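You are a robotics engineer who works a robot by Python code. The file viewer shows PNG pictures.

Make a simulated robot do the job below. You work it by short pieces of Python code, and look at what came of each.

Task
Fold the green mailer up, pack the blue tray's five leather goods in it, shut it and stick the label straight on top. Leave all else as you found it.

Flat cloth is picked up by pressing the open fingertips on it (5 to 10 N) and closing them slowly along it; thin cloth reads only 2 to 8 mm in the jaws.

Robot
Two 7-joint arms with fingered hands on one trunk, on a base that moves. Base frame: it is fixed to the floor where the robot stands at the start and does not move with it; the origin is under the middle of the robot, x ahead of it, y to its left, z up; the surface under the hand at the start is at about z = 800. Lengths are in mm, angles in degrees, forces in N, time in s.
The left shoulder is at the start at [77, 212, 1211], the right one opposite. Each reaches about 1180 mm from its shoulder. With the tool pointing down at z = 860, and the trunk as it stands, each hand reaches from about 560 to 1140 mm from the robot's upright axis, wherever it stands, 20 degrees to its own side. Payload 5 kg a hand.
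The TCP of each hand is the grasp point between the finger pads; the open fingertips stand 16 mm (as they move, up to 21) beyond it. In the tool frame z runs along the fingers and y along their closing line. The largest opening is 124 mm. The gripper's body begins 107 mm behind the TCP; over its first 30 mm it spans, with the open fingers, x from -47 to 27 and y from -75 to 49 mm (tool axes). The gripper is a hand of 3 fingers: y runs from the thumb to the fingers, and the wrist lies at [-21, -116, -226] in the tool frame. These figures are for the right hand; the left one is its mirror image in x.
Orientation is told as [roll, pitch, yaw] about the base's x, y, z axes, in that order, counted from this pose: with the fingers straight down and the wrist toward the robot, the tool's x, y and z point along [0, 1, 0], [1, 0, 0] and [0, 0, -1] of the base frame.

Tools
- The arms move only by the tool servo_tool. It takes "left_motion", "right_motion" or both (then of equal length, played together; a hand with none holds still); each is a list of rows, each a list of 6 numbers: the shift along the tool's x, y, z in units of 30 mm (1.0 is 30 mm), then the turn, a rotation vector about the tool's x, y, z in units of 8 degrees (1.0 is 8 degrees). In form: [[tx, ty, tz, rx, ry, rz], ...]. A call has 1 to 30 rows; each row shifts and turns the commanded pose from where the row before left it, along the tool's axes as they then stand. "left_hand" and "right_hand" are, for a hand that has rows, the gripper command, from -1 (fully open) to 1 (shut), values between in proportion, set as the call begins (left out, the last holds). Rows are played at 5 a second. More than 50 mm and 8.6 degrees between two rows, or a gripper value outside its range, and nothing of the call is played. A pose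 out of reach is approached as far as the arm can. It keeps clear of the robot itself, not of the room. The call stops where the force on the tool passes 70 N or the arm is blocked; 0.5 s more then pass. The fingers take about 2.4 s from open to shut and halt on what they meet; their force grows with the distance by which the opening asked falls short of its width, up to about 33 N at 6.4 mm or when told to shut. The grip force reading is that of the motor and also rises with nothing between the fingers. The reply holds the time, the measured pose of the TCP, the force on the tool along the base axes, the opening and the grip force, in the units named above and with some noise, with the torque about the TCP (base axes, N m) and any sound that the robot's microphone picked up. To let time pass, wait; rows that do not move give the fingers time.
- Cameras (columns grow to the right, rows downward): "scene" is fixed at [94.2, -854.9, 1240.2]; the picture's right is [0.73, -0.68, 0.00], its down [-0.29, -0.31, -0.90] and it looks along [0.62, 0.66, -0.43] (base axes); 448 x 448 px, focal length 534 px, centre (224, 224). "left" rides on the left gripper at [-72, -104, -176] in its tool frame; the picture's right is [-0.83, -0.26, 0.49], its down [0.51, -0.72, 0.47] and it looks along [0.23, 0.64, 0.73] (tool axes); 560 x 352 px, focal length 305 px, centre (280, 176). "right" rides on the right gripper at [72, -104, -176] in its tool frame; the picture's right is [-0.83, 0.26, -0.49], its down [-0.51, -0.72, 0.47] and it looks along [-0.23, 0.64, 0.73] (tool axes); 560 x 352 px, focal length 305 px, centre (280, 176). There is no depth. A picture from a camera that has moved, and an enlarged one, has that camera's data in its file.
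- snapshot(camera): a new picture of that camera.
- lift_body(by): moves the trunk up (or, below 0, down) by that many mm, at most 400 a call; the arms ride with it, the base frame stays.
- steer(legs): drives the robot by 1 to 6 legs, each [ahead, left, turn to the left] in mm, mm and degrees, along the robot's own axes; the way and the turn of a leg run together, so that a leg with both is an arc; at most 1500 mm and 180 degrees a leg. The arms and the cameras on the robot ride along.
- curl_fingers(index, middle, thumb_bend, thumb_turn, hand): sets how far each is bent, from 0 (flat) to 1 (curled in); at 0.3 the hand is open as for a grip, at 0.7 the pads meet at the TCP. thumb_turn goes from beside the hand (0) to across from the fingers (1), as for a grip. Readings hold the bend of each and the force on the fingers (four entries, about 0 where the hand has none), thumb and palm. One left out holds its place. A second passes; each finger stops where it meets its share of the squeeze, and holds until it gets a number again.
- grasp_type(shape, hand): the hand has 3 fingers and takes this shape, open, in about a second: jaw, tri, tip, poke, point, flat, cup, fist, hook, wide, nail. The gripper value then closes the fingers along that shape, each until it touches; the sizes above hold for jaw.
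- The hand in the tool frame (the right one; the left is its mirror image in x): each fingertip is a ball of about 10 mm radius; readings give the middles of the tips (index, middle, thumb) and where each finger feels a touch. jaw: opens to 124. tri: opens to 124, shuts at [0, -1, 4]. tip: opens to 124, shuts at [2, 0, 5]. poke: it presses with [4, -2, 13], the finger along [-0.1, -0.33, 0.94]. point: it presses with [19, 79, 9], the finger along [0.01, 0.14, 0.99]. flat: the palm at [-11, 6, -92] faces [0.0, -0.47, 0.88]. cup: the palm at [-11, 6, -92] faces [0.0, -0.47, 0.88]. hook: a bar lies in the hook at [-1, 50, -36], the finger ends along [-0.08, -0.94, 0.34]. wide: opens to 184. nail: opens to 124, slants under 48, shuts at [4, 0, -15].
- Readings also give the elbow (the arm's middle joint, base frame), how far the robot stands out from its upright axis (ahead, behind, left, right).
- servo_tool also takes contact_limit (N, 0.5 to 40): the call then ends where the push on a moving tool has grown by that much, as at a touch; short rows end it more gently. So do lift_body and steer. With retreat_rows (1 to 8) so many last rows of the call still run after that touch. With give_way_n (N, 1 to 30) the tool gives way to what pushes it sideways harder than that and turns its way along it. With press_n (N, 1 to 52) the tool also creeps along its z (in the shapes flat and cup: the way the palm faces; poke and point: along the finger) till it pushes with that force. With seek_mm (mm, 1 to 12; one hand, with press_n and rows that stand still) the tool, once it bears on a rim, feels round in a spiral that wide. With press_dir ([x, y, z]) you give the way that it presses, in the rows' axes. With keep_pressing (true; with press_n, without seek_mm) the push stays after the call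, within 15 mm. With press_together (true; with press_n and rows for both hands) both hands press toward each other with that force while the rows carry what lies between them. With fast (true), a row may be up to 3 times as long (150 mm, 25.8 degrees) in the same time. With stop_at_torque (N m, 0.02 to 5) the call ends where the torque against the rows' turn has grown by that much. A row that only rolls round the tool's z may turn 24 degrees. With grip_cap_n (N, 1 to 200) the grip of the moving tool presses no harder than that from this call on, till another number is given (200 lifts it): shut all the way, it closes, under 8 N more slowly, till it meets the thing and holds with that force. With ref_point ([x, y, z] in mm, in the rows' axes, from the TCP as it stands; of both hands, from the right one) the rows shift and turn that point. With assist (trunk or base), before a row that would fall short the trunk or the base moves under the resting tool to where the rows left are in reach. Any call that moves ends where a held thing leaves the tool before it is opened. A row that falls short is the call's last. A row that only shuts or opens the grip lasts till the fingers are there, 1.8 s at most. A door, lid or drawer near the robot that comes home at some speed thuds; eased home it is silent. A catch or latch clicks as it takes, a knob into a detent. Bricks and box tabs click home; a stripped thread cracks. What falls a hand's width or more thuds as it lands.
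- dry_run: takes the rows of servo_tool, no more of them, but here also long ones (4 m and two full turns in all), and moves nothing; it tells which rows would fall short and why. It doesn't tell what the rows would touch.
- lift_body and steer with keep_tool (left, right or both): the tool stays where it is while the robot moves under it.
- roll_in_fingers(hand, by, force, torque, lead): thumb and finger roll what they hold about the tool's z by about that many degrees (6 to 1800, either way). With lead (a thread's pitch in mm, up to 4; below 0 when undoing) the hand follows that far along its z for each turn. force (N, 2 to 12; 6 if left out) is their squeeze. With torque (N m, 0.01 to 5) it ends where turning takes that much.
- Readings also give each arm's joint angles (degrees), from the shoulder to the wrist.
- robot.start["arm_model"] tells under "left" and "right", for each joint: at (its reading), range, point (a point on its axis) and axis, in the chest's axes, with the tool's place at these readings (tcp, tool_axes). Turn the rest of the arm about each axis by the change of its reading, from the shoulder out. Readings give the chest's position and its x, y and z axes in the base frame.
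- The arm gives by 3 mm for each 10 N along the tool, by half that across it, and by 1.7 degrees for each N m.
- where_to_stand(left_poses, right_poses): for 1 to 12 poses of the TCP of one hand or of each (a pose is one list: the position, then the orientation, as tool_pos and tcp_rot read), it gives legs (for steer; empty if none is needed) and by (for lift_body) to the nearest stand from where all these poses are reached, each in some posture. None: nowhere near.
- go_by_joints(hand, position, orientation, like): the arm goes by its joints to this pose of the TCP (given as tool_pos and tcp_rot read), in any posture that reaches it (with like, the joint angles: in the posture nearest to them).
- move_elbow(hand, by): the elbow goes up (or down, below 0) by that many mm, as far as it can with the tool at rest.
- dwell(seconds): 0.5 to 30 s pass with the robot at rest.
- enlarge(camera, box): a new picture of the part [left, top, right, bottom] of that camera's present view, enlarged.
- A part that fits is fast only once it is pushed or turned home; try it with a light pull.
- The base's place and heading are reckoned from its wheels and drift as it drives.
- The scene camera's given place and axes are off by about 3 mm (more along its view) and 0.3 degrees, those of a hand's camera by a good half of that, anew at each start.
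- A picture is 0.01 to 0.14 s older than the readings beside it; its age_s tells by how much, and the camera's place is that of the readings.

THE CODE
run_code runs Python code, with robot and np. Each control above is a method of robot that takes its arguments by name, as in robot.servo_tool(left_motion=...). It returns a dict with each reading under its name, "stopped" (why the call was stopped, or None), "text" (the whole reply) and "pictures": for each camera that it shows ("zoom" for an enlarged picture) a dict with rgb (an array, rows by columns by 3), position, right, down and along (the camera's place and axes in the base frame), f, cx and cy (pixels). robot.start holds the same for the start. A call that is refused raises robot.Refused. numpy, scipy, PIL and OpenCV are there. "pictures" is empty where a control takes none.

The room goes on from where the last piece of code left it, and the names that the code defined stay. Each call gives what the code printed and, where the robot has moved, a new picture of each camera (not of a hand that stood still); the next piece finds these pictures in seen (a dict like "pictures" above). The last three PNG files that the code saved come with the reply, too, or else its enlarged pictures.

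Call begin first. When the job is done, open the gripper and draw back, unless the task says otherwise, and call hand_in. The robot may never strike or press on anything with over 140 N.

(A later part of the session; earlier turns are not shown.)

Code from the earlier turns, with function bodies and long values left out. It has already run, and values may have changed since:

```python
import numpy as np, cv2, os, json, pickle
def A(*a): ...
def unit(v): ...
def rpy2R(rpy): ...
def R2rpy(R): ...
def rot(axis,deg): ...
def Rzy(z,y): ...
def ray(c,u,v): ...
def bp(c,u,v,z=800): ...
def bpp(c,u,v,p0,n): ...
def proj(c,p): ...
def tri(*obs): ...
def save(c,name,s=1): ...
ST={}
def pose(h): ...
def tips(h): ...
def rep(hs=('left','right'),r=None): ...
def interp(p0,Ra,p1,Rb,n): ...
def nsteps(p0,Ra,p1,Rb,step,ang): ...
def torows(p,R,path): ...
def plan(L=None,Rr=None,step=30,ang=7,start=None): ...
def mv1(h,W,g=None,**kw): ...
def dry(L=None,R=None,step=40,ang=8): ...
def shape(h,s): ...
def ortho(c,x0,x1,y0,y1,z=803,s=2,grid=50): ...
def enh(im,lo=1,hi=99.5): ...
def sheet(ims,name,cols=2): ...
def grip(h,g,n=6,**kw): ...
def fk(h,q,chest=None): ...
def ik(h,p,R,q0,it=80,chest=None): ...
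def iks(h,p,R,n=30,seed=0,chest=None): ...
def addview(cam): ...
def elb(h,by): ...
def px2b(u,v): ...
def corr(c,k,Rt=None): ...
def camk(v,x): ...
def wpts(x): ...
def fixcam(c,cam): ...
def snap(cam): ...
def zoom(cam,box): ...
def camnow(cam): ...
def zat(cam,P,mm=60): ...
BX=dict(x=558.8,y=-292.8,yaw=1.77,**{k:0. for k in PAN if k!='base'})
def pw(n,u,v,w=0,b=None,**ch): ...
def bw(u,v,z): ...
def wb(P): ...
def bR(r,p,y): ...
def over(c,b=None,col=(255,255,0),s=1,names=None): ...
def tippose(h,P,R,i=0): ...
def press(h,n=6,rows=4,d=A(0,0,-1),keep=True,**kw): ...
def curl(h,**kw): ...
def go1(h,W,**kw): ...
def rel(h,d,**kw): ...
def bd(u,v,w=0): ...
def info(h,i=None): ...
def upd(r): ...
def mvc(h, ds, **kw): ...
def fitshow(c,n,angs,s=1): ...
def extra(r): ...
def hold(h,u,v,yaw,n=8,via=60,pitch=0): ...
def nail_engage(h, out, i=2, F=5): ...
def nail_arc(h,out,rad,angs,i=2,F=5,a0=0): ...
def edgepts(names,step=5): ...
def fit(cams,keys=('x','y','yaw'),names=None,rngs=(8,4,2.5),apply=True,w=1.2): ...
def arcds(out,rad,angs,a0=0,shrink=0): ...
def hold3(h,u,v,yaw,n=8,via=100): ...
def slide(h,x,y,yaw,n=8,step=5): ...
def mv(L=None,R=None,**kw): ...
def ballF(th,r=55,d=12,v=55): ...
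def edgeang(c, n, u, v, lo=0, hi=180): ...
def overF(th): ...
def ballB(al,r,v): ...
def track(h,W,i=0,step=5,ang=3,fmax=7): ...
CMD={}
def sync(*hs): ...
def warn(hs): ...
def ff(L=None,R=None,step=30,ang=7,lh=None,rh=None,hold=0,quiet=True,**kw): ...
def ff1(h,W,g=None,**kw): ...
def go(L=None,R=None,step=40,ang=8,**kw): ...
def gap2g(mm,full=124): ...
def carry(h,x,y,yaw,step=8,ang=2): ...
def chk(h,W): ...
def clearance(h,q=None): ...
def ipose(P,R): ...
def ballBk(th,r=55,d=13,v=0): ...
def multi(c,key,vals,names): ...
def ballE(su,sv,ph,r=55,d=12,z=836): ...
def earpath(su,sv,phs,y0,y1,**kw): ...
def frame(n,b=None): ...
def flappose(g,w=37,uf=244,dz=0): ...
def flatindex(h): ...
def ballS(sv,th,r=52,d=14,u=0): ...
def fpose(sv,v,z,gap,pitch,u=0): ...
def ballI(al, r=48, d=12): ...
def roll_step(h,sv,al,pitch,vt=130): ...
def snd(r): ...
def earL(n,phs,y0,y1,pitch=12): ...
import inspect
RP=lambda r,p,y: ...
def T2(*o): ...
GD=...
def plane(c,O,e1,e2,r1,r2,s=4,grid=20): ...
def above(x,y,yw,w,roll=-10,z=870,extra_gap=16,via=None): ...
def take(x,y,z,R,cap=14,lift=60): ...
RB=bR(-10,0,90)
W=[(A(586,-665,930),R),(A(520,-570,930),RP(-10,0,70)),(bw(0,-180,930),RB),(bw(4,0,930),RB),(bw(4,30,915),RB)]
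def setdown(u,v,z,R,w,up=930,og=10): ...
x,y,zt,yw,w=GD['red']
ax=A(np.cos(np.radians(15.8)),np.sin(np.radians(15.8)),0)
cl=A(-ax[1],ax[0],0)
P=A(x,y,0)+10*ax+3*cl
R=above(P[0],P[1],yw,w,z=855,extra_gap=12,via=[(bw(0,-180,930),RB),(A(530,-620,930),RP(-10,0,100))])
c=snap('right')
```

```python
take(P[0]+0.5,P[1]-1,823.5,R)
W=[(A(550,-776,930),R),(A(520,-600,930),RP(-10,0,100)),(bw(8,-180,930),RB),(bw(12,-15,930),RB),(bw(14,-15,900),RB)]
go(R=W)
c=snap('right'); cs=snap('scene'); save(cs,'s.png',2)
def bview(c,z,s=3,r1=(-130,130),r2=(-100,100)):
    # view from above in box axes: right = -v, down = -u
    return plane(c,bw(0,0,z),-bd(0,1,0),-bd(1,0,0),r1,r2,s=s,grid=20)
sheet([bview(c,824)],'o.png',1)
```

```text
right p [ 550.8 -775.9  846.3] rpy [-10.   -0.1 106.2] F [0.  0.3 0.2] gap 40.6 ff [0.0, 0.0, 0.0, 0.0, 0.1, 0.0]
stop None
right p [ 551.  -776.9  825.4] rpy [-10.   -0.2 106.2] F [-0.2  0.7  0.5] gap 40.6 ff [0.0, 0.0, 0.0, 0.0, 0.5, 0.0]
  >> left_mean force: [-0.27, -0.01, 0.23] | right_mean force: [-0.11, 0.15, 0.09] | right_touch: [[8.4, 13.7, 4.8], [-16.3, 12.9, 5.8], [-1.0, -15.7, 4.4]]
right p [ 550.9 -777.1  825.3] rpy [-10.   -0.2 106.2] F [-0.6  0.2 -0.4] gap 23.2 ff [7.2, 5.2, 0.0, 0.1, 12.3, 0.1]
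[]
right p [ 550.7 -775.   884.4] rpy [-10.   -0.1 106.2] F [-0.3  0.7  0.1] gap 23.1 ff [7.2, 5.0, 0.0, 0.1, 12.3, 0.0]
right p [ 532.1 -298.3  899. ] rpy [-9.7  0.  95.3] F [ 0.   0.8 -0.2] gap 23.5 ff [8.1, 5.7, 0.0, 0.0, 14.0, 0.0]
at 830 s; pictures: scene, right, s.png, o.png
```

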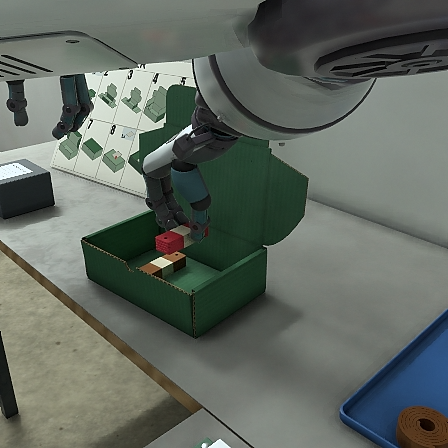

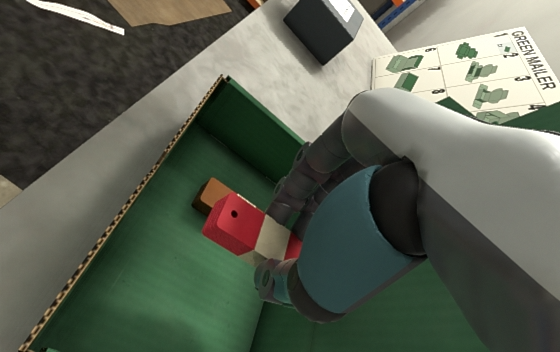

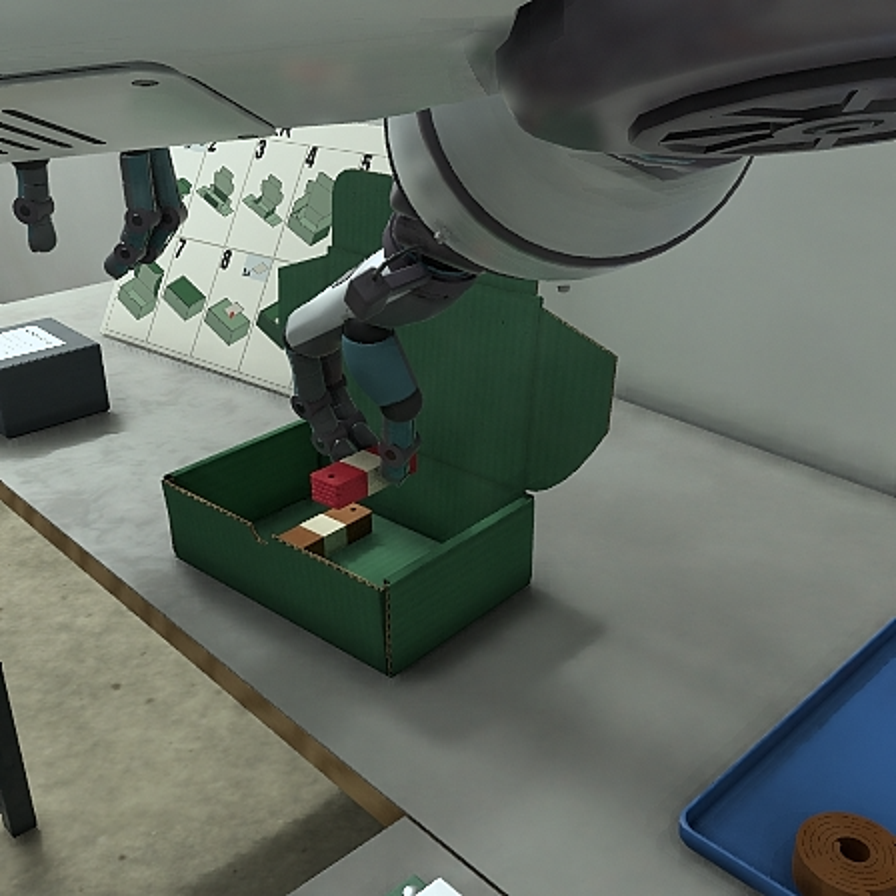

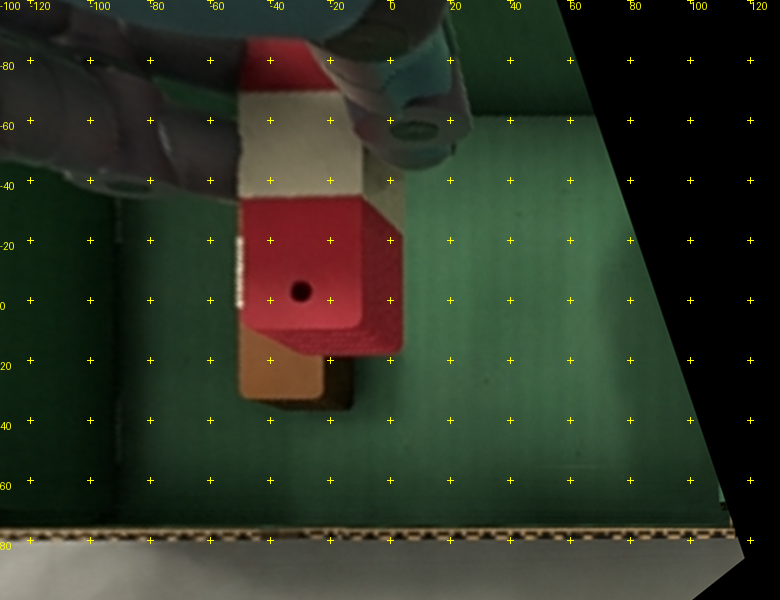

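```python
go(R=[(bw(14,-23,880),RB),(bw(14,-23,835),RB)],step=20)
r=ff(R=(bw(14,-23,827),RB),step=3,contact_limit=2,hold=1); print(r['stopped'])
r=ff(R=(bw(14,17,827),RB),step=4,contact_limit=3,hold=1); print(r['stopped']); info('right')
setdown(14,17,824,RB,28,og=6)
c=snap('right'); cs=snap('scene'); save(cs,'s.png',2); sheet([bview(c,824)],'o.png',1)
```

```text
right p [ 534.4 -304.9  835.4] rpy [-10.    0.2  95.8] F [ 0.1 -0.1 -1. ] gap 23.5 ff [8.2, 5.8, 0.0, 0.0, 14.0, 0.1]
None
  >> stopped in row 8 (right hand): touch
stopped in row 8 (right hand): the force on the tool changed by as much as was asked; the commanded pose now lies on the row's line, as far along as the tool got
right tips(b) [[  5.7  21.  820.5]
 [ 29.4  22.5 825. ]
 [ 13.6 -22.8 824.9]] F [ 0.4  0.4 -1. ] ff [8.1, 5.8, 0.0, 0.0, 13.9, 0.0] touch [[8.5, 12.6, 5.1], [-15.8, 12.7, 5.5], [0.0, -16.2, 3.2]]
  >> stopped in row 3 (right hand): touch
stop stopped in row 3 (right hand): the force on the tool changed by as much as was asked; the commanded pose now lies on the row's line, as far along as the tool got
right p [ 530.1 -278.3  825.2] rpy [-10.    0.2  95.8] F [ 0.7 -0.2 -1. ] gap 23.6 ff [7.6, 6.1, 0.1, 0.1, 13.7, 0.0]
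STOPPED: stopped in row 3 (right hand): the force on the tool changed by as much as was asked; the commanded pose now lies on the row's line, as far along as the tool got
  >> left_mean force: [-0.04, 0.1, 0.02] | right_mean force: [0.05, -0.15, -0.09]
right p [ 530.2 -278.3  825.3] rpy [-10.    0.2  95.8] F [ 0.5 -0.1 -0.3] gap 33.0 ff [0.1, 0.2, 0.0, 0.0, 0.1, 0.0]
right p [ 529.9 -270.   932.1] rpy [-9.9 -0.2 95.8] F [-0.8 -0.5 -0.5] gap 34.7 ff [0.1, 0.0, 0.1, 0.0, 0.0, 0.0]
at 840 s; pictures: scene, right, s.png, o.png
```

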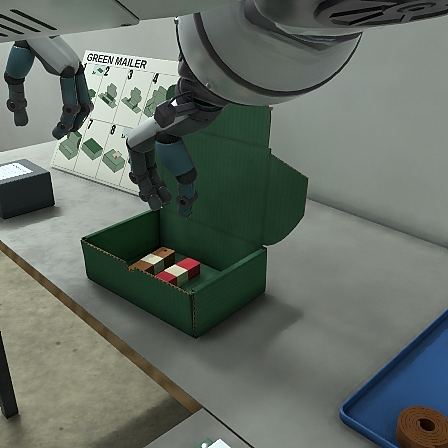

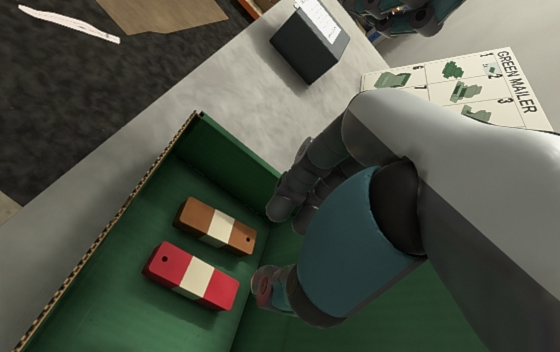

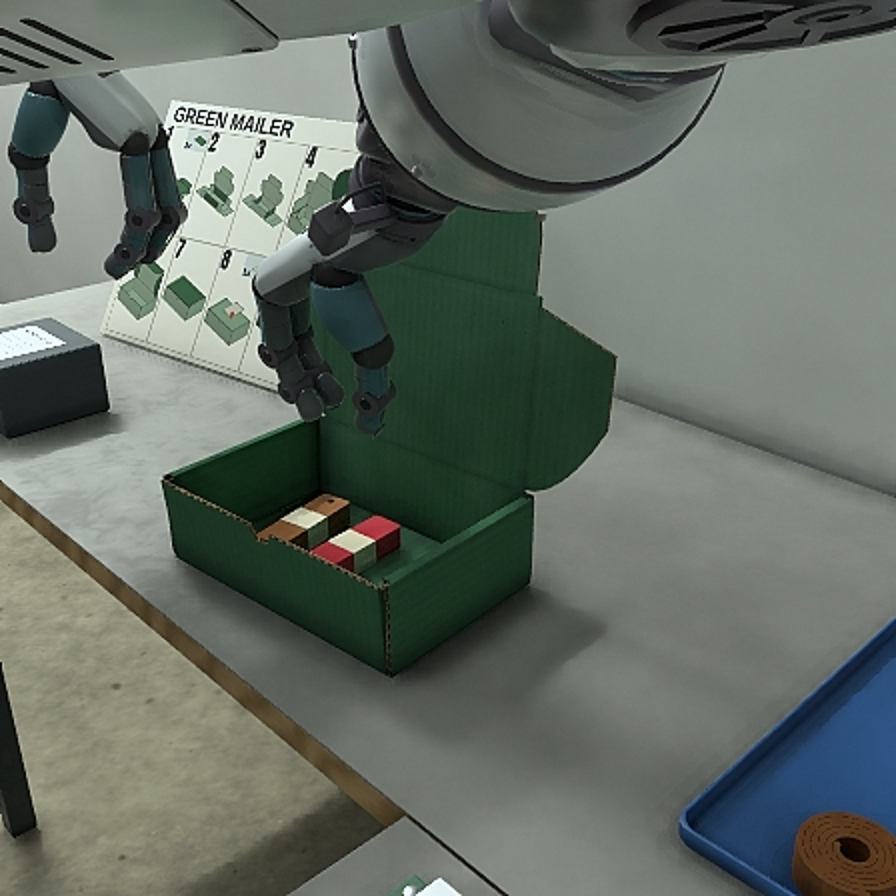

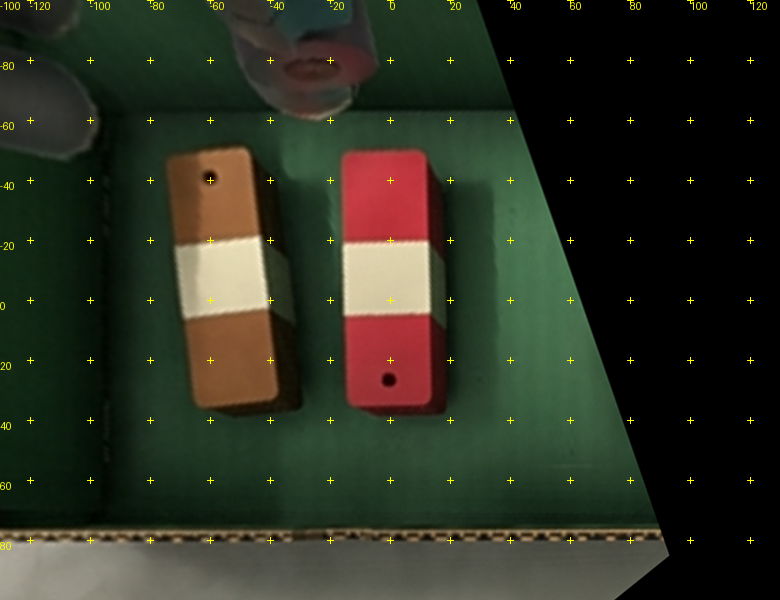

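```python
sync('right'); ff(R=[(bw(5,-42,900),RB)],rh=gap2g(6),hold=3)
go(R=[(bw(5,-42,835),RB)],step=20)
r=ff(R=(bw(5,-42,824),RB),step=3,contact_limit=3,hold=1); print(r['stopped']); info('right')
ff(R=(bw(5,3,824),RB),step=4,hold=2); info('right')
ff(R=[(bw(5,-5,830),RB),(bw(5,-10,930),RB)],step=25,hold=2)
c=snap('right'); sheet([bview(c,824)],'o.png',1)
```

```text
right p [ 527.8 -324.1  836.2] rpy [-9.9 -0.2 95.8] F [-0.3 -0.1 -1. ] gap 4.6 ff [0.0, 0.1, 0.0, 0.0, 0.0, 0.1]
None
right tips(b) [[ -1.1 -29.1 818.4]
 [ 22.2 -27.6 822.9]
 [  6.5 -54.6 821.3]] F [-0.7 -0.2  0.5] ff [0.1, 0.9, 0.1, 0.0, 0.1, 0.0] touch [None, [-13.9, 29.9, 5.6], None]
right tips(b) [[ -0.7  14.5 819.8]
 [ 22.8  13.4 823.8]
 [  6.2 -11.4 822.3]] F [ 0.8 -1.1  0.9] ff [0.5, 0.8, 0.1, 0.0, 0.1, 0.1] touch [[10.9, 26.2, 0.7], [-14.0, 28.9, 4.5], None]
at 850 s; pictures: scene, right, o.png
```

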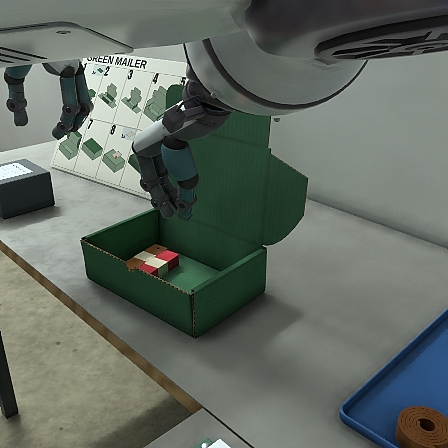

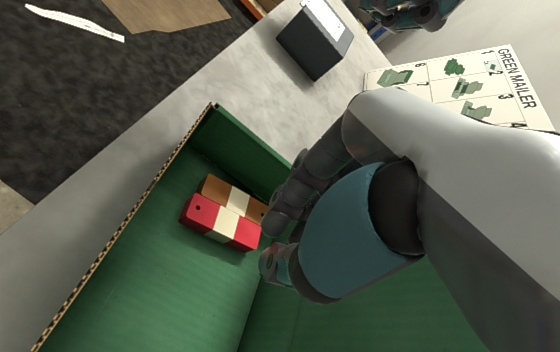

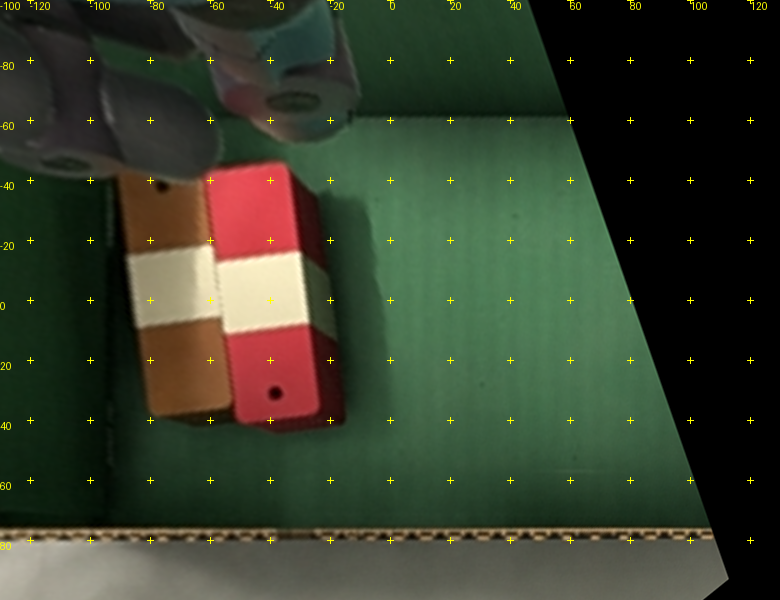

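```python
x,y,zt,yw,w=GD['black']
ax=A(-0.196,-0.98,0); cl=A(0.98,-0.196,0)
P=A(x,y,0)+18*ax-4*cl
R=above(P[0],P[1],yw,w,roll=3,z=855,extra_gap=12,via=[(bw(0,-180,930),RB),(A(560,-600,930),RP(-5,0,50))])
c=snap('right'); sheet([c,ortho(c,730,830,-790,-650,z=824.5,s=3.5,grid=10)],'o.png',2)
print(tips('right')); print(ST['right_joint angles'],ST['right_elbow'])
```

```text
right p [ 775.3 -731.8  853.2] rpy [  3.5   0.1 -11.1] F [ 0.7 -0.5 -0.5] gap 37.7 ff [0.0, 0.0, 0.0, 0.0, 0.0, 0.1]
[[ 806.4 -728.5  848.7]
 [ 802.2 -752.6  847.2]
 [ 745.1 -725.4  849.3]]
[126.3, 58.4, -120.3, 71.8, 84.4, -33.8, 33.4] [242.7, -779.0, 1232.2]
at 856 s; pictures: scene, right, o.png
```

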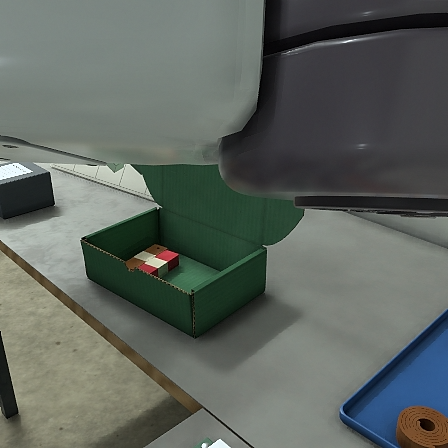

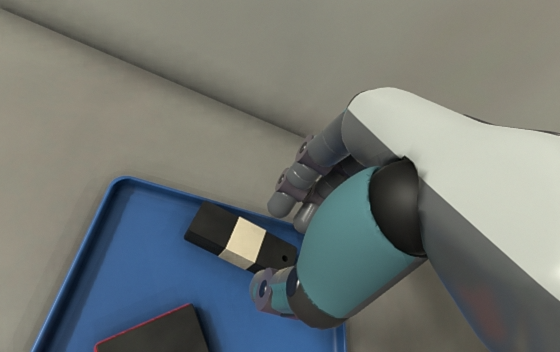

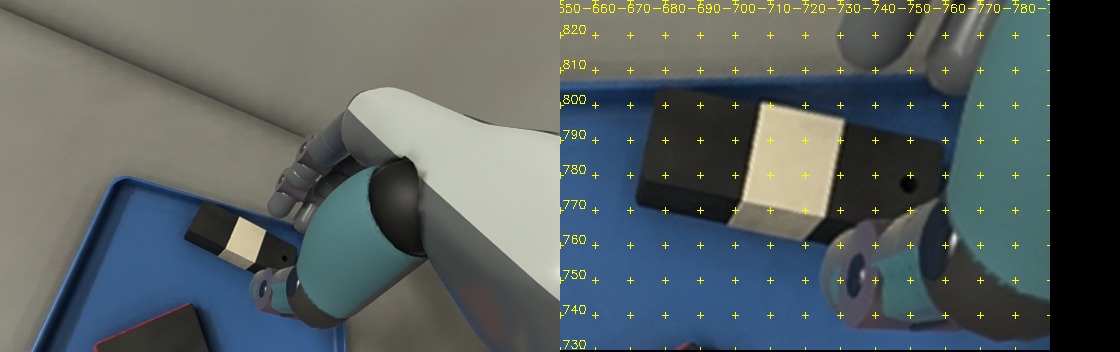

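```python
go(R=(A(777.5,-732,840),R))
r=ff(R=(A(777.5,-732,824),R),step=2,contact_limit=2,hold=1); print(r['stopped']); print(tips('right'),ST.get('right_touch'),ST['right_finger forces'])
sync('right'); p,_=CMD['right']
if r['stopped']: ff(R=(p+A(0,0,0.7),R),hold=1)
grip('right',1,n=8,grip_cap_n=7); rep(('right',)); print(tips('right'))
sync('right'); p,_=CMD['right']
ff(R=(p+A(-18,0,0.5),R),step=4,hold=1); rep(('right',))
c=snap('right'); sheet([c,ortho(c,730,830,-790,-650,z=824.5,s=3.5,grid=10)],'o.png',2)
```

```text
right p [ 777.4 -732.3  838.1] rpy [  3.1   0.2 -11.1] F [ 0.4 -0.9 -0.3] gap 37.7 ff [0.0, 0.0, 0.0, 0.0, 0.0, 0.1]
  >> stopped in row 9 (right hand): touch
stopped in row 9 (right hand): the force on the tool changed by as much as was asked; the commanded pose now lies on the row's line, as far along as the tool got
[[ 807.2 -728.9  822.6]
 [ 804.1 -752.4  821.7]
 [ 746.9 -725.3  823.9]] [[14.6, 33.5, 12.7], None, None] [1.4, 0.0, 0.0, 0.0, 0.0, 0.0]
  >> left_mean force: [-0.09, -0.2, 0.01] | right_mean force: [0.18, -0.06, 0.18] | right_touch: [[8.3, 16.2, 4.9], [-15.2, 14.4, 4.8], [-0.6, -13.9, 3.9]]
right p [ 777.9 -732.6  827.8] rpy [  2.9   0.  -11.4] F [-0.1 -0.4  0. ] gap 24.5 ff [3.6, 3.1, 0.1, 0.0, 6.5, 0.0]
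[[ 801.9 -728.6  823.9]
 [ 796.3 -752.6  822.2]
 [ 756.1 -728.1  825.6]]
right p [ 760.3 -731.7  826.3] rpy [  2.9   0.  -11.5] F [0.4 0.  1.5] gap 24.4 ff [3.7, 3.7, 0.1, 0.0, 7.0, 0.0]
at 865 s; pictures: scene, right, o.png
```

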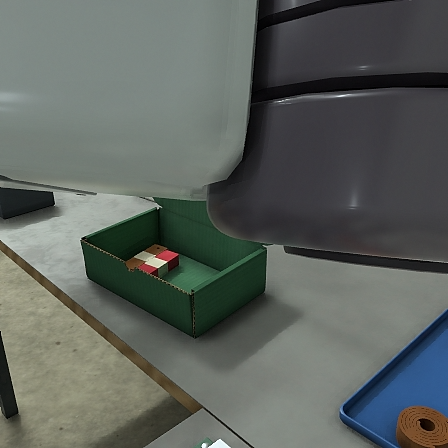

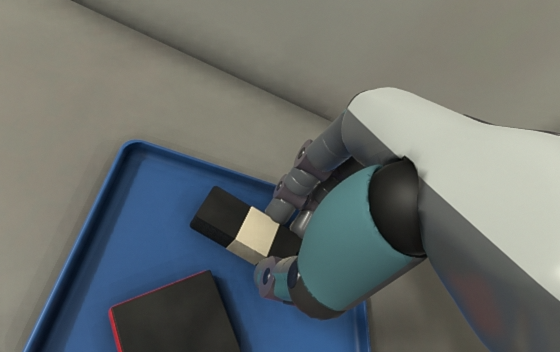

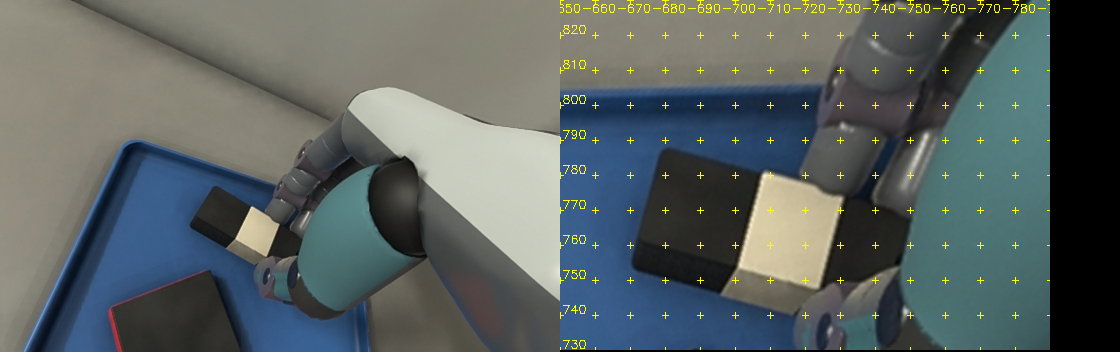

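```python
grip('right',gap2g(40),n=4); sync('right'); p,_=CMD['right']; ff(R=(p+A(0,0,25),R),step=12)
R=RP(-10,0,-13)
take(763.5,-718.5,822.5,R)
W=[(A(760,-715,930),R),(A(560,-600,930),RP(-10,0,50)),(bw(4,-180,930),RB),(bw(6,-18,930),RB),(bw(6,-18,900),RB)]
go(R=W)
c=snap('right'); sheet([bview(c,824)],'o.png',1)
```

```text
>> left_mean force: [0.05, -0.03, 0.04] | right_mean force: [-0.04, -0.08, 0.31]
right p [ 765.  -718.7  844. ] rpy [ -9.7   0.1 -13.3] F [0.3 0.4 0.3] gap 38.0 ff [0.0, 0.0, 0.1, 0.0, 0.1, 0.0]
stop None
right p [ 765.3 -718.3  822.3] rpy [ -9.6  -0.1 -13.2] F [ 0.6 -0.5  1.7] gap 38.0 ff [1.4, 0.0, 0.0, 0.0, 0.1, 0.0]
  >> left_mean force: [-0.01, -0.06, -0.08] | right_mean force: [0.35, -0.17, 1.9] | right_touch: [[8.6, 14.9, 6.5], [-14.6, 13.9, 4.4], [0.0, -14.8, 3.0]]
right p [ 765.  -718.7  821.9] rpy [ -9.7   0.1 -13.3] F [-0.2  0.4  1.8] gap 24.4 ff [9.4, 5.3, 0.1, 0.0, 13.2, 0.0]
[]
right p [ 762.8 -718.5  881.3] rpy [ -9.7   0.1 -13.3] F [ 0.4 -0.7 -0.9] gap 25.1 ff [7.8, 5.5, 0.0, 0.0, 13.3, 0.1]
right p [ 524.2 -302.2  900.4] rpy [-10.3  -0.1  95.8] F [-0.4 -0.4 -0.5] gap 25.1 ff [7.8, 4.9, 0.1, 0.0, 12.9, 0.0]
at 881 s; pictures: scene, right, o.png
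```

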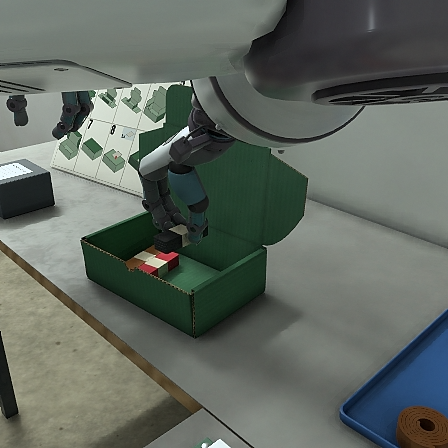

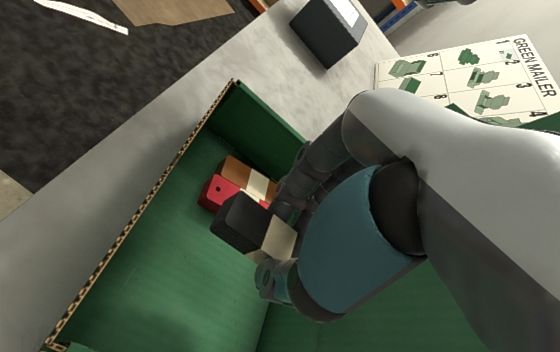

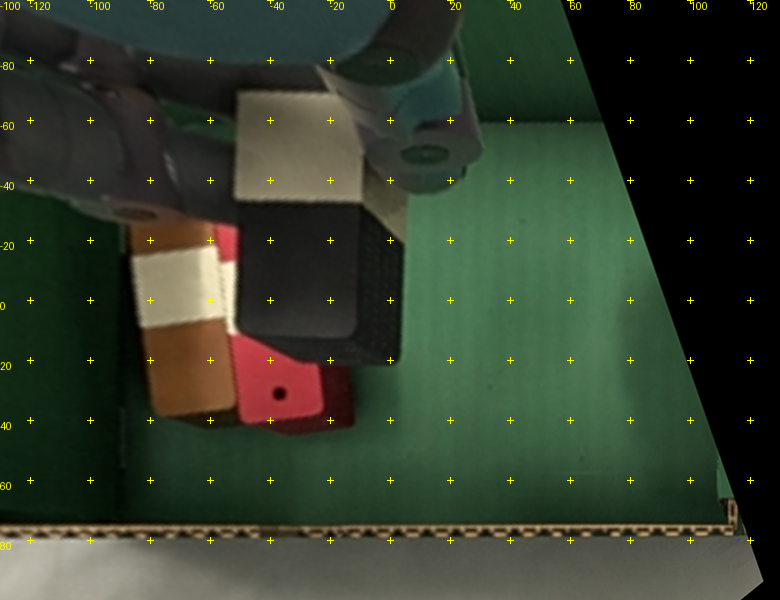

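```python
go(R=[(bw(6,-16,880),RB),(bw(6,-16,833),RB)],step=20)
setdown(6,-16,820.5,RB,28,og=6)
c=snap('right'); i1=bview(c,824)
x,y,zt,yw,w=GD['belt']
R=above(x,y,80,w,roll=0,z=858,extra_gap=18,via=[(bw(0,-180,930),RB),(A(520,-600,930),RP(-5,0,90))])
c=snap('right'); sheet([i1,ortho(c,460,560,-760,-640,z=827,s=4.5,grid=10)],'o.png',2)
print(tips('right'))
```

```text
right p [ 526.8 -299.8  834. ] rpy [-10.   -0.1  95.3] F [-0.6  0.3 -0.3] gap 25.1 ff [8.0, 5.0, 0.0, 0.1, 12.9, 0.0]
  >> stopped in row 6 (right hand): touch
stop stopped in row 6 (right hand): the force on the tool changed by as much as was asked; the commanded pose now lies on the row's line, as far along as the tool got
right p [ 525.1 -301.7  821.1] rpy [-10.   -0.1  95.3] F [ 0.3 -0.6  0.4] gap 24.9 ff [8.4, 5.0, 0.0, 0.1, 13.1, 0.0]
STOPPED: stopped in row 6 (right hand): the force on the tool changed by as much as was asked; the commanded pose now lies on the row's line, as far along as the tool got
  >> left_mean force: [0.1, -0.08, 0.12] | right_mean force: [-0.08, -0.17, 0.36]
right p [ 525.2 -301.7  821.2] rpy [-10.   -0.1  95.3] F [0.7 0.1 1. ] gap 33.3 ff [0.2, 0.3, 0.0, 0.1, 0.0, 0.0]
right p [ 523.7 -296.4  931.5] rpy [-10.2  -0.1  95.7] F [-0.5  0.6  0. ] gap 35.2 ff [0.1, 0.0, 0.1, 0.1, 0.1, 0.1]
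right p [ 510.9 -701.2  860. ] rpy [-0.2  0.4 80. ] F [ 0.2  0.3 -0.5] gap 68.9 ff [0.0, 0.1, 0.1, 0.0, 0.1, 0.0]
[[ 511.6 -656.4  854.5]
 [ 533.9 -658.3  854.9]
 [ 502.9 -747.8  857.5]]
at 895 s; pictures: scene, right, o.png
```

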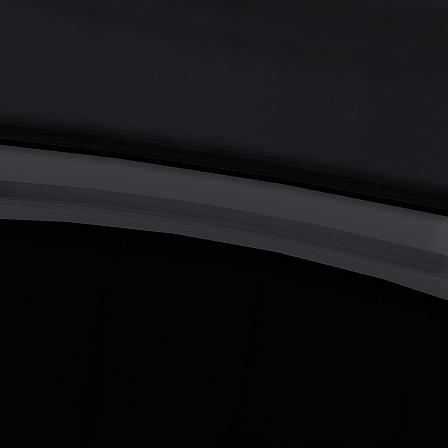

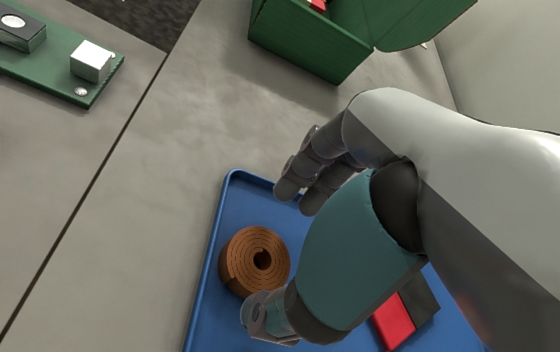

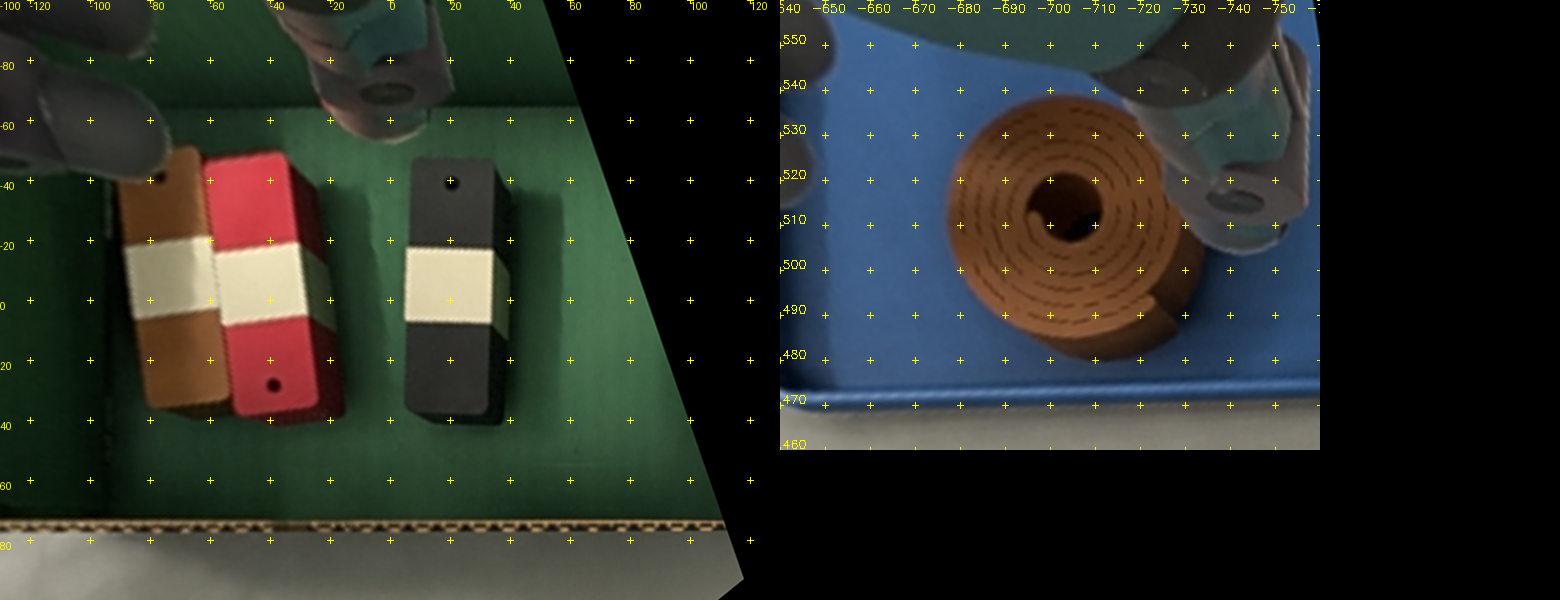

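```python
take(510,-703,822,R,cap=14)
R0=bR(0,0,0)
W=[(A(510,-700,935),R),(A(515,-560,935),RP(0,0,30)),(bw(-12,-170,935),R0),(bw(-12,-64,935),R0),(bw(-6,-64,905),R0)]
chk('right',W)
go(R=W)
c=snap('right'); cs=snap('scene'); save(cs,'s.png',2); sheet([bview(c,824)],'o.png',1); info('right')
```

```text
right p [ 512.4 -703.5  843.6] rpy [ 0.  -0.4 80. ] F [ 0.4 -0.7 -0.1] gap 68.9 ff [0.1, 0.1, 0.1, 0.1, 0.0, 0.1]
stop None
right p [ 513.5 -704.4  820.4] rpy [-0.5 -0.3 80.1] F [0.  0.1 0.5] gap 68.9 ff [0.0, 0.2, 0.0, 0.1, 0.0, 0.0]
  >> left_mean force: [-0.15, -0.1, -0.03] | right_mean force: [0.16, 0.09, 0.21] | right_touch: [[6.9, 25.5, 5.0], [-11.8, 22.7, 4.3], [0.6, -26.3, 4.7]]
right p [ 513.3 -704.2  820.5] rpy [-0.5 -0.2 80.2] F [ 0.1 -0.2  0.3] gap 45.5 ff [7.9, 3.9, 0.2, 0.1, 12.8, 0.0]
[]
right p [ 513.5 -706.5  879.6] rpy [-0.6 -0.2 80.2] F [-0.5 -0.4  0.1] gap 45.2 ff [8.0, 4.5, 0.0, 0.0, 12.3, 0.0]
True [ 128   81 -107   91  128  -72  -80] elbow [  74 -852 1224] {}
True [ 131   84 -110  118   89  -45   -3] elbow [  49 -857 1223] {}
True [ 129   72 -110  130   53  -59   63] elbow [ 140 -831 1237] {}
True [ 128   60 -109  133   49  -67   78] elbow [ 232 -783 1247] {}
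True [ 125   59 -110  131   45  -66   79] elbow [ 240 -779 1234] {}
right p [ 519. -346.  905.] rpy [0.1 0.2 0. ] F [-0.6  0.  -1.9] gap 44.9 ff [8.0, 4.6, 0.1, 0.0, 12.4, 0.0]
right tips(b) [[ 26.4 -53.  898.8]
 [ 26.4 -77.  899.8]
 [-39.1 -61.1 902.2]] F [-0.6  0.  -1.9] ff [8.0, 4.6, 0.1, 0.0, 12.4, 0.0] touch [[7.4, 24.7, 5.5], [-12.7, 22.8, 4.9], [-0.2, -27.3, 4.1]]
at 907 s; pictures: scene, right, s.png, o.png
```

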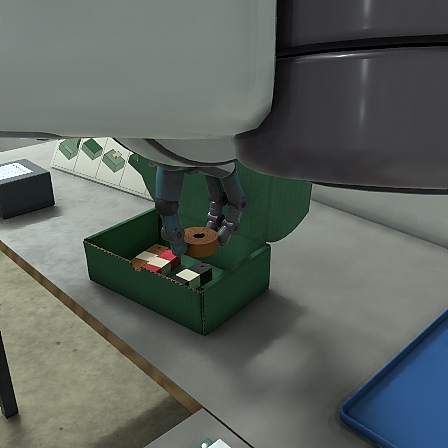

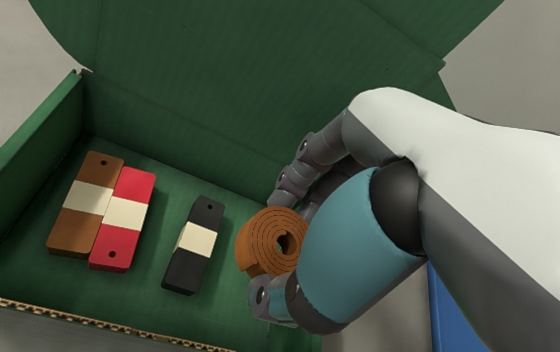

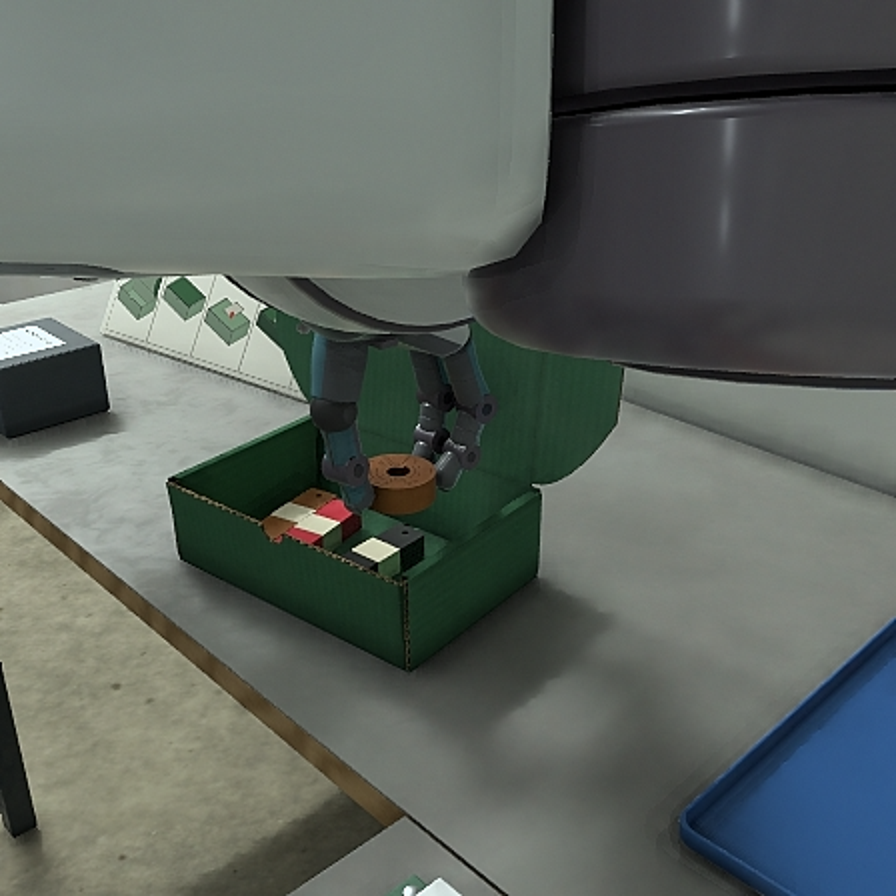

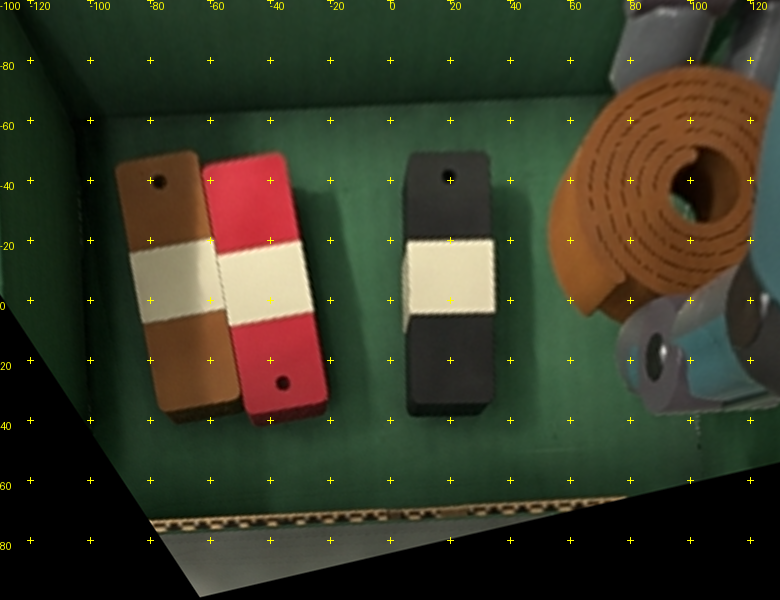

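```python
Rbox0=R0.copy(); R0=np.array([[0.,1,0],[1,0,0],[0,0,-1]])
print(R2rpy(pose('right')[1]),ST['right_tcp_rot'],R2rpy(Rbox0), pose('right')[0])
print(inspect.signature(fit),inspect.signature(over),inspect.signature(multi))
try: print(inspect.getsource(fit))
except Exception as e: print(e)
cl_=snap('left')
sheet([over(cs,BX),over(c,BX),over(cl_,BX)],'o.png',2)
```

```text
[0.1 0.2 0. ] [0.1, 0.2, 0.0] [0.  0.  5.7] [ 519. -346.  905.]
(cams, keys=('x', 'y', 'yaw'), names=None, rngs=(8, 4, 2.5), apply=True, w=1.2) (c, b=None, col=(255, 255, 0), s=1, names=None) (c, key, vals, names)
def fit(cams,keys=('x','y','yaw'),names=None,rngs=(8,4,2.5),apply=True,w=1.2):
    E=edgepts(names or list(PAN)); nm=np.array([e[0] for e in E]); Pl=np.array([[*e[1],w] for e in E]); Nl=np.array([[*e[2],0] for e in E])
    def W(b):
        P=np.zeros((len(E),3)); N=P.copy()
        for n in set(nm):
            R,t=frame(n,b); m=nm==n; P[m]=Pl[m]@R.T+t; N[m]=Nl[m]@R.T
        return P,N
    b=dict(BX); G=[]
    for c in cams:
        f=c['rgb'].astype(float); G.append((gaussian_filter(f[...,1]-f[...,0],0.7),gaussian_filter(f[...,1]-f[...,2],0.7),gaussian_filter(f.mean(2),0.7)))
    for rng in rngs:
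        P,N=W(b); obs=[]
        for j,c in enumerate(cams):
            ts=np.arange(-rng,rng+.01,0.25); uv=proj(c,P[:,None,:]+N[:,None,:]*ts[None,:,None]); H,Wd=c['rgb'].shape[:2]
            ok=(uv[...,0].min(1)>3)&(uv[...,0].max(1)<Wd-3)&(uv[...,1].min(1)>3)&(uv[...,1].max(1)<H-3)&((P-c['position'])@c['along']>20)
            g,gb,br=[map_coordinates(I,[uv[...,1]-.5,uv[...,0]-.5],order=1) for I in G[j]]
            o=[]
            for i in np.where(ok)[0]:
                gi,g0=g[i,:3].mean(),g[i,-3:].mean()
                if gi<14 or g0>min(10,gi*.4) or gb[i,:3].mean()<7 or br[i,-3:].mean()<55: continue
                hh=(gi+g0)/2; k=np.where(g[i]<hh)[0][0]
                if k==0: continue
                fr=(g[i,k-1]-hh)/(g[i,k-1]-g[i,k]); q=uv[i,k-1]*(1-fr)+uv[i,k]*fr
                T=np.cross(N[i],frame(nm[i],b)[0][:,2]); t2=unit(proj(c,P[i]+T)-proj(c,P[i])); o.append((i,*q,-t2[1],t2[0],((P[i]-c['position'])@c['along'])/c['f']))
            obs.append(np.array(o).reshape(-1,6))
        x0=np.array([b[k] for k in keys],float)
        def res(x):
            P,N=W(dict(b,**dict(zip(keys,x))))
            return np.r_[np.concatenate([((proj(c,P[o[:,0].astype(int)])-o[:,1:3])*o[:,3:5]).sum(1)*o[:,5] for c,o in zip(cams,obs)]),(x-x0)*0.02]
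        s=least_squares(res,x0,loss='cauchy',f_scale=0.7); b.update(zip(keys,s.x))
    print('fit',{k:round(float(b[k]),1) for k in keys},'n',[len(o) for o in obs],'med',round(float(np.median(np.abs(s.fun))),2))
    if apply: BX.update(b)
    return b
at 907 s; pictures: o.png
```

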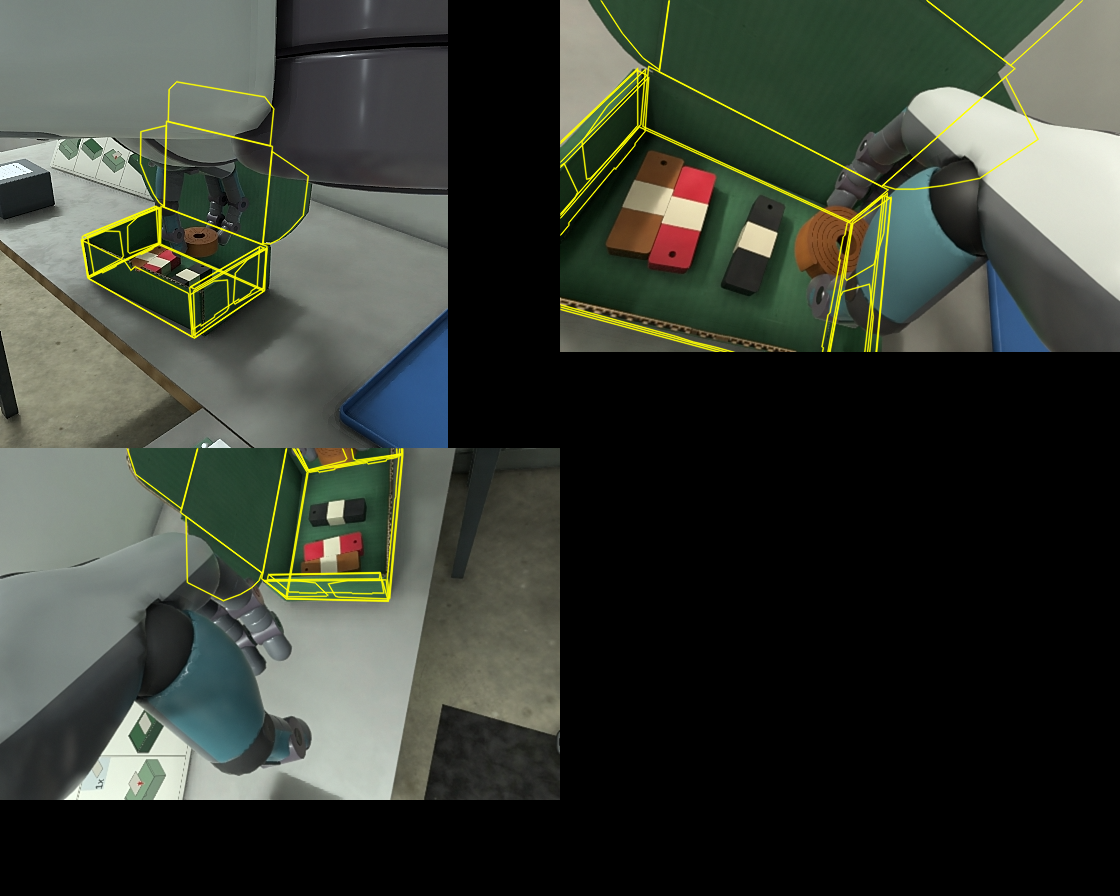

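```python
BX.update(x=522,y=-284.5,yaw=8.0)
fit([cs,c,cl_],rngs=(6,4,2.5))
fit([cs,c,cl_],keys=('x','y','yaw','L'),rngs=(3,2.5),apply=False)
sheet([over(cs,BX),over(c,BX),over(cl_,BX),bview(c,824,s=2)],'o.png',2)
```

```text
fit {'x': 522.0, 'y': -284.5, 'yaw': 8.1} n [23, 36, 34] med 0.33
fit {'x': 522.5, 'y': -284.3, 'yaw': 8.3, 'L': -0.6} n [25, 42, 35] med 0.2
at 907 s; pictures: o.png
```

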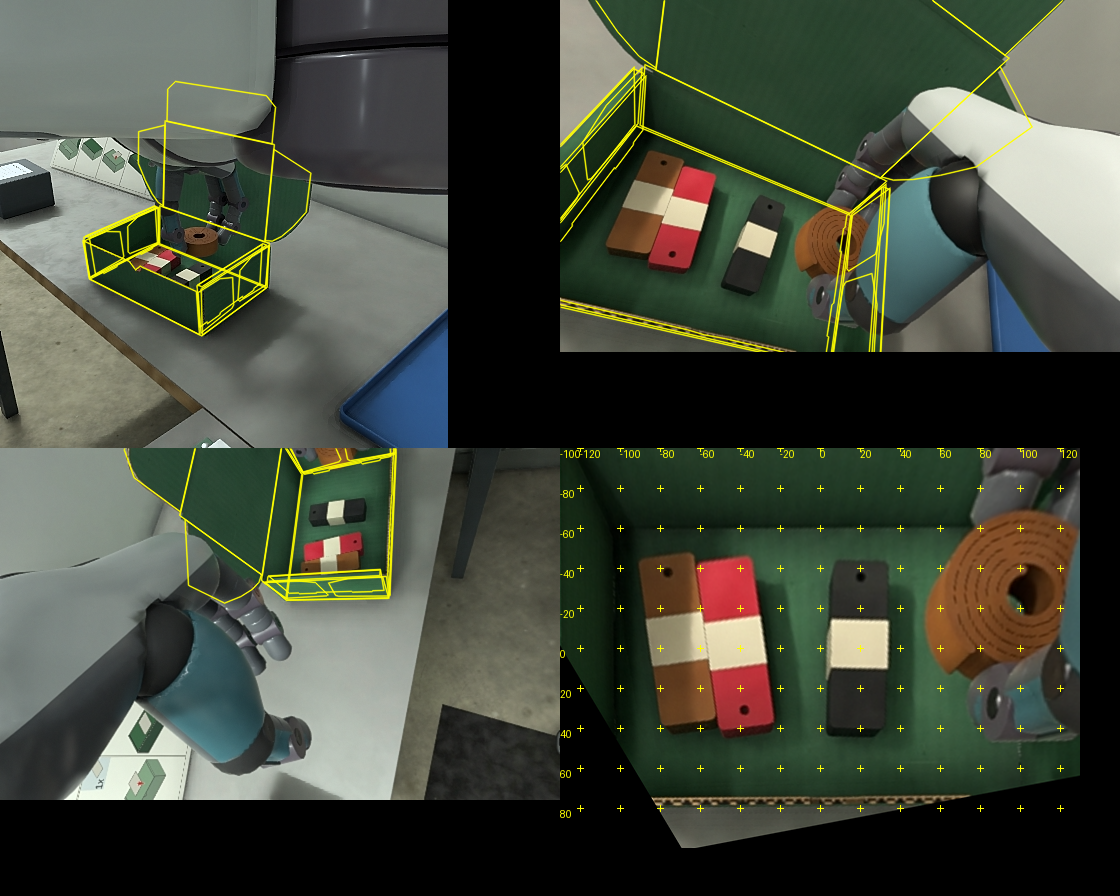

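```python
BX.update(x=522.3,y=-284.4,yaw=8.2)
RA=bR(0,0,0)
go(R=[(bw(-4,-66,890),RA)],step=20)
r=ff(R=(bw(-4,-66,823),RA),step=5,contact_limit=4,hold=1); print(r['stopped']); info('right')
if not r['stopped']:
    ff(R=(bw(-4,-58,823),RA),step=3,hold=1); info('right')
    r=ff(R=(bw(-4,-58,816),RA),step=2,contact_limit=2,hold=1); print(r['stopped']); info('right')
```

```text
right p [ 528.5 -349.8  890.2] rpy [ 0.  -0.4  8.1] F [ 0.4 -0.2 -0.2] gap 44.9 ff [8.4, 5.2, 0.1, 0.0, 12.8, 0.0]
None
right tips(b) [[ 26.7 -56.2 815.7]
 [ 26.6 -80.2 816.7]
 [-38.9 -64.2 818.5]] F [-0.1 -0.1 -0.8] ff [8.4, 5.6, 0.1, 0.1, 13.1, 0.1] touch [[6.5, 24.3, 5.5], [-11.9, 22.2, 4.4], [0.3, -27.3, 3.9]]
right tips(b) [[ 26.8 -47.3 815.5]
 [ 26.8 -71.3 816.5]
 [-38.7 -55.3 818.3]] F [1.2 0.4 0. ] ff [8.3, 5.7, 0.0, 0.0, 13.1, 0.1] touch [[6.7, 25.4, 5.3], [-12.2, 23.1, 4.7], [0.9, -26.4, 3.6]]
  >> stopped in row 4 (right hand): touch
stopped in row 4 (right hand): the force on the tool changed by as much as was asked; the commanded pose now lies on the row's line, as far along as the tool got
right tips(b) [[ 25.5 -46.8 813. ]
 [ 25.5 -70.8 814. ]
 [-40.1 -56.  815.9]] F [0.1 0.2 1.6] ff [8.2, 5.5, 0.1, 0.0, 13.5, 0.0] touch [[6.4, 25.1, 5.2], [-12.1, 22.8, 5.2], [-0.4, -26.5, 3.6]]
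at 914 s; pictures: scene, right
```

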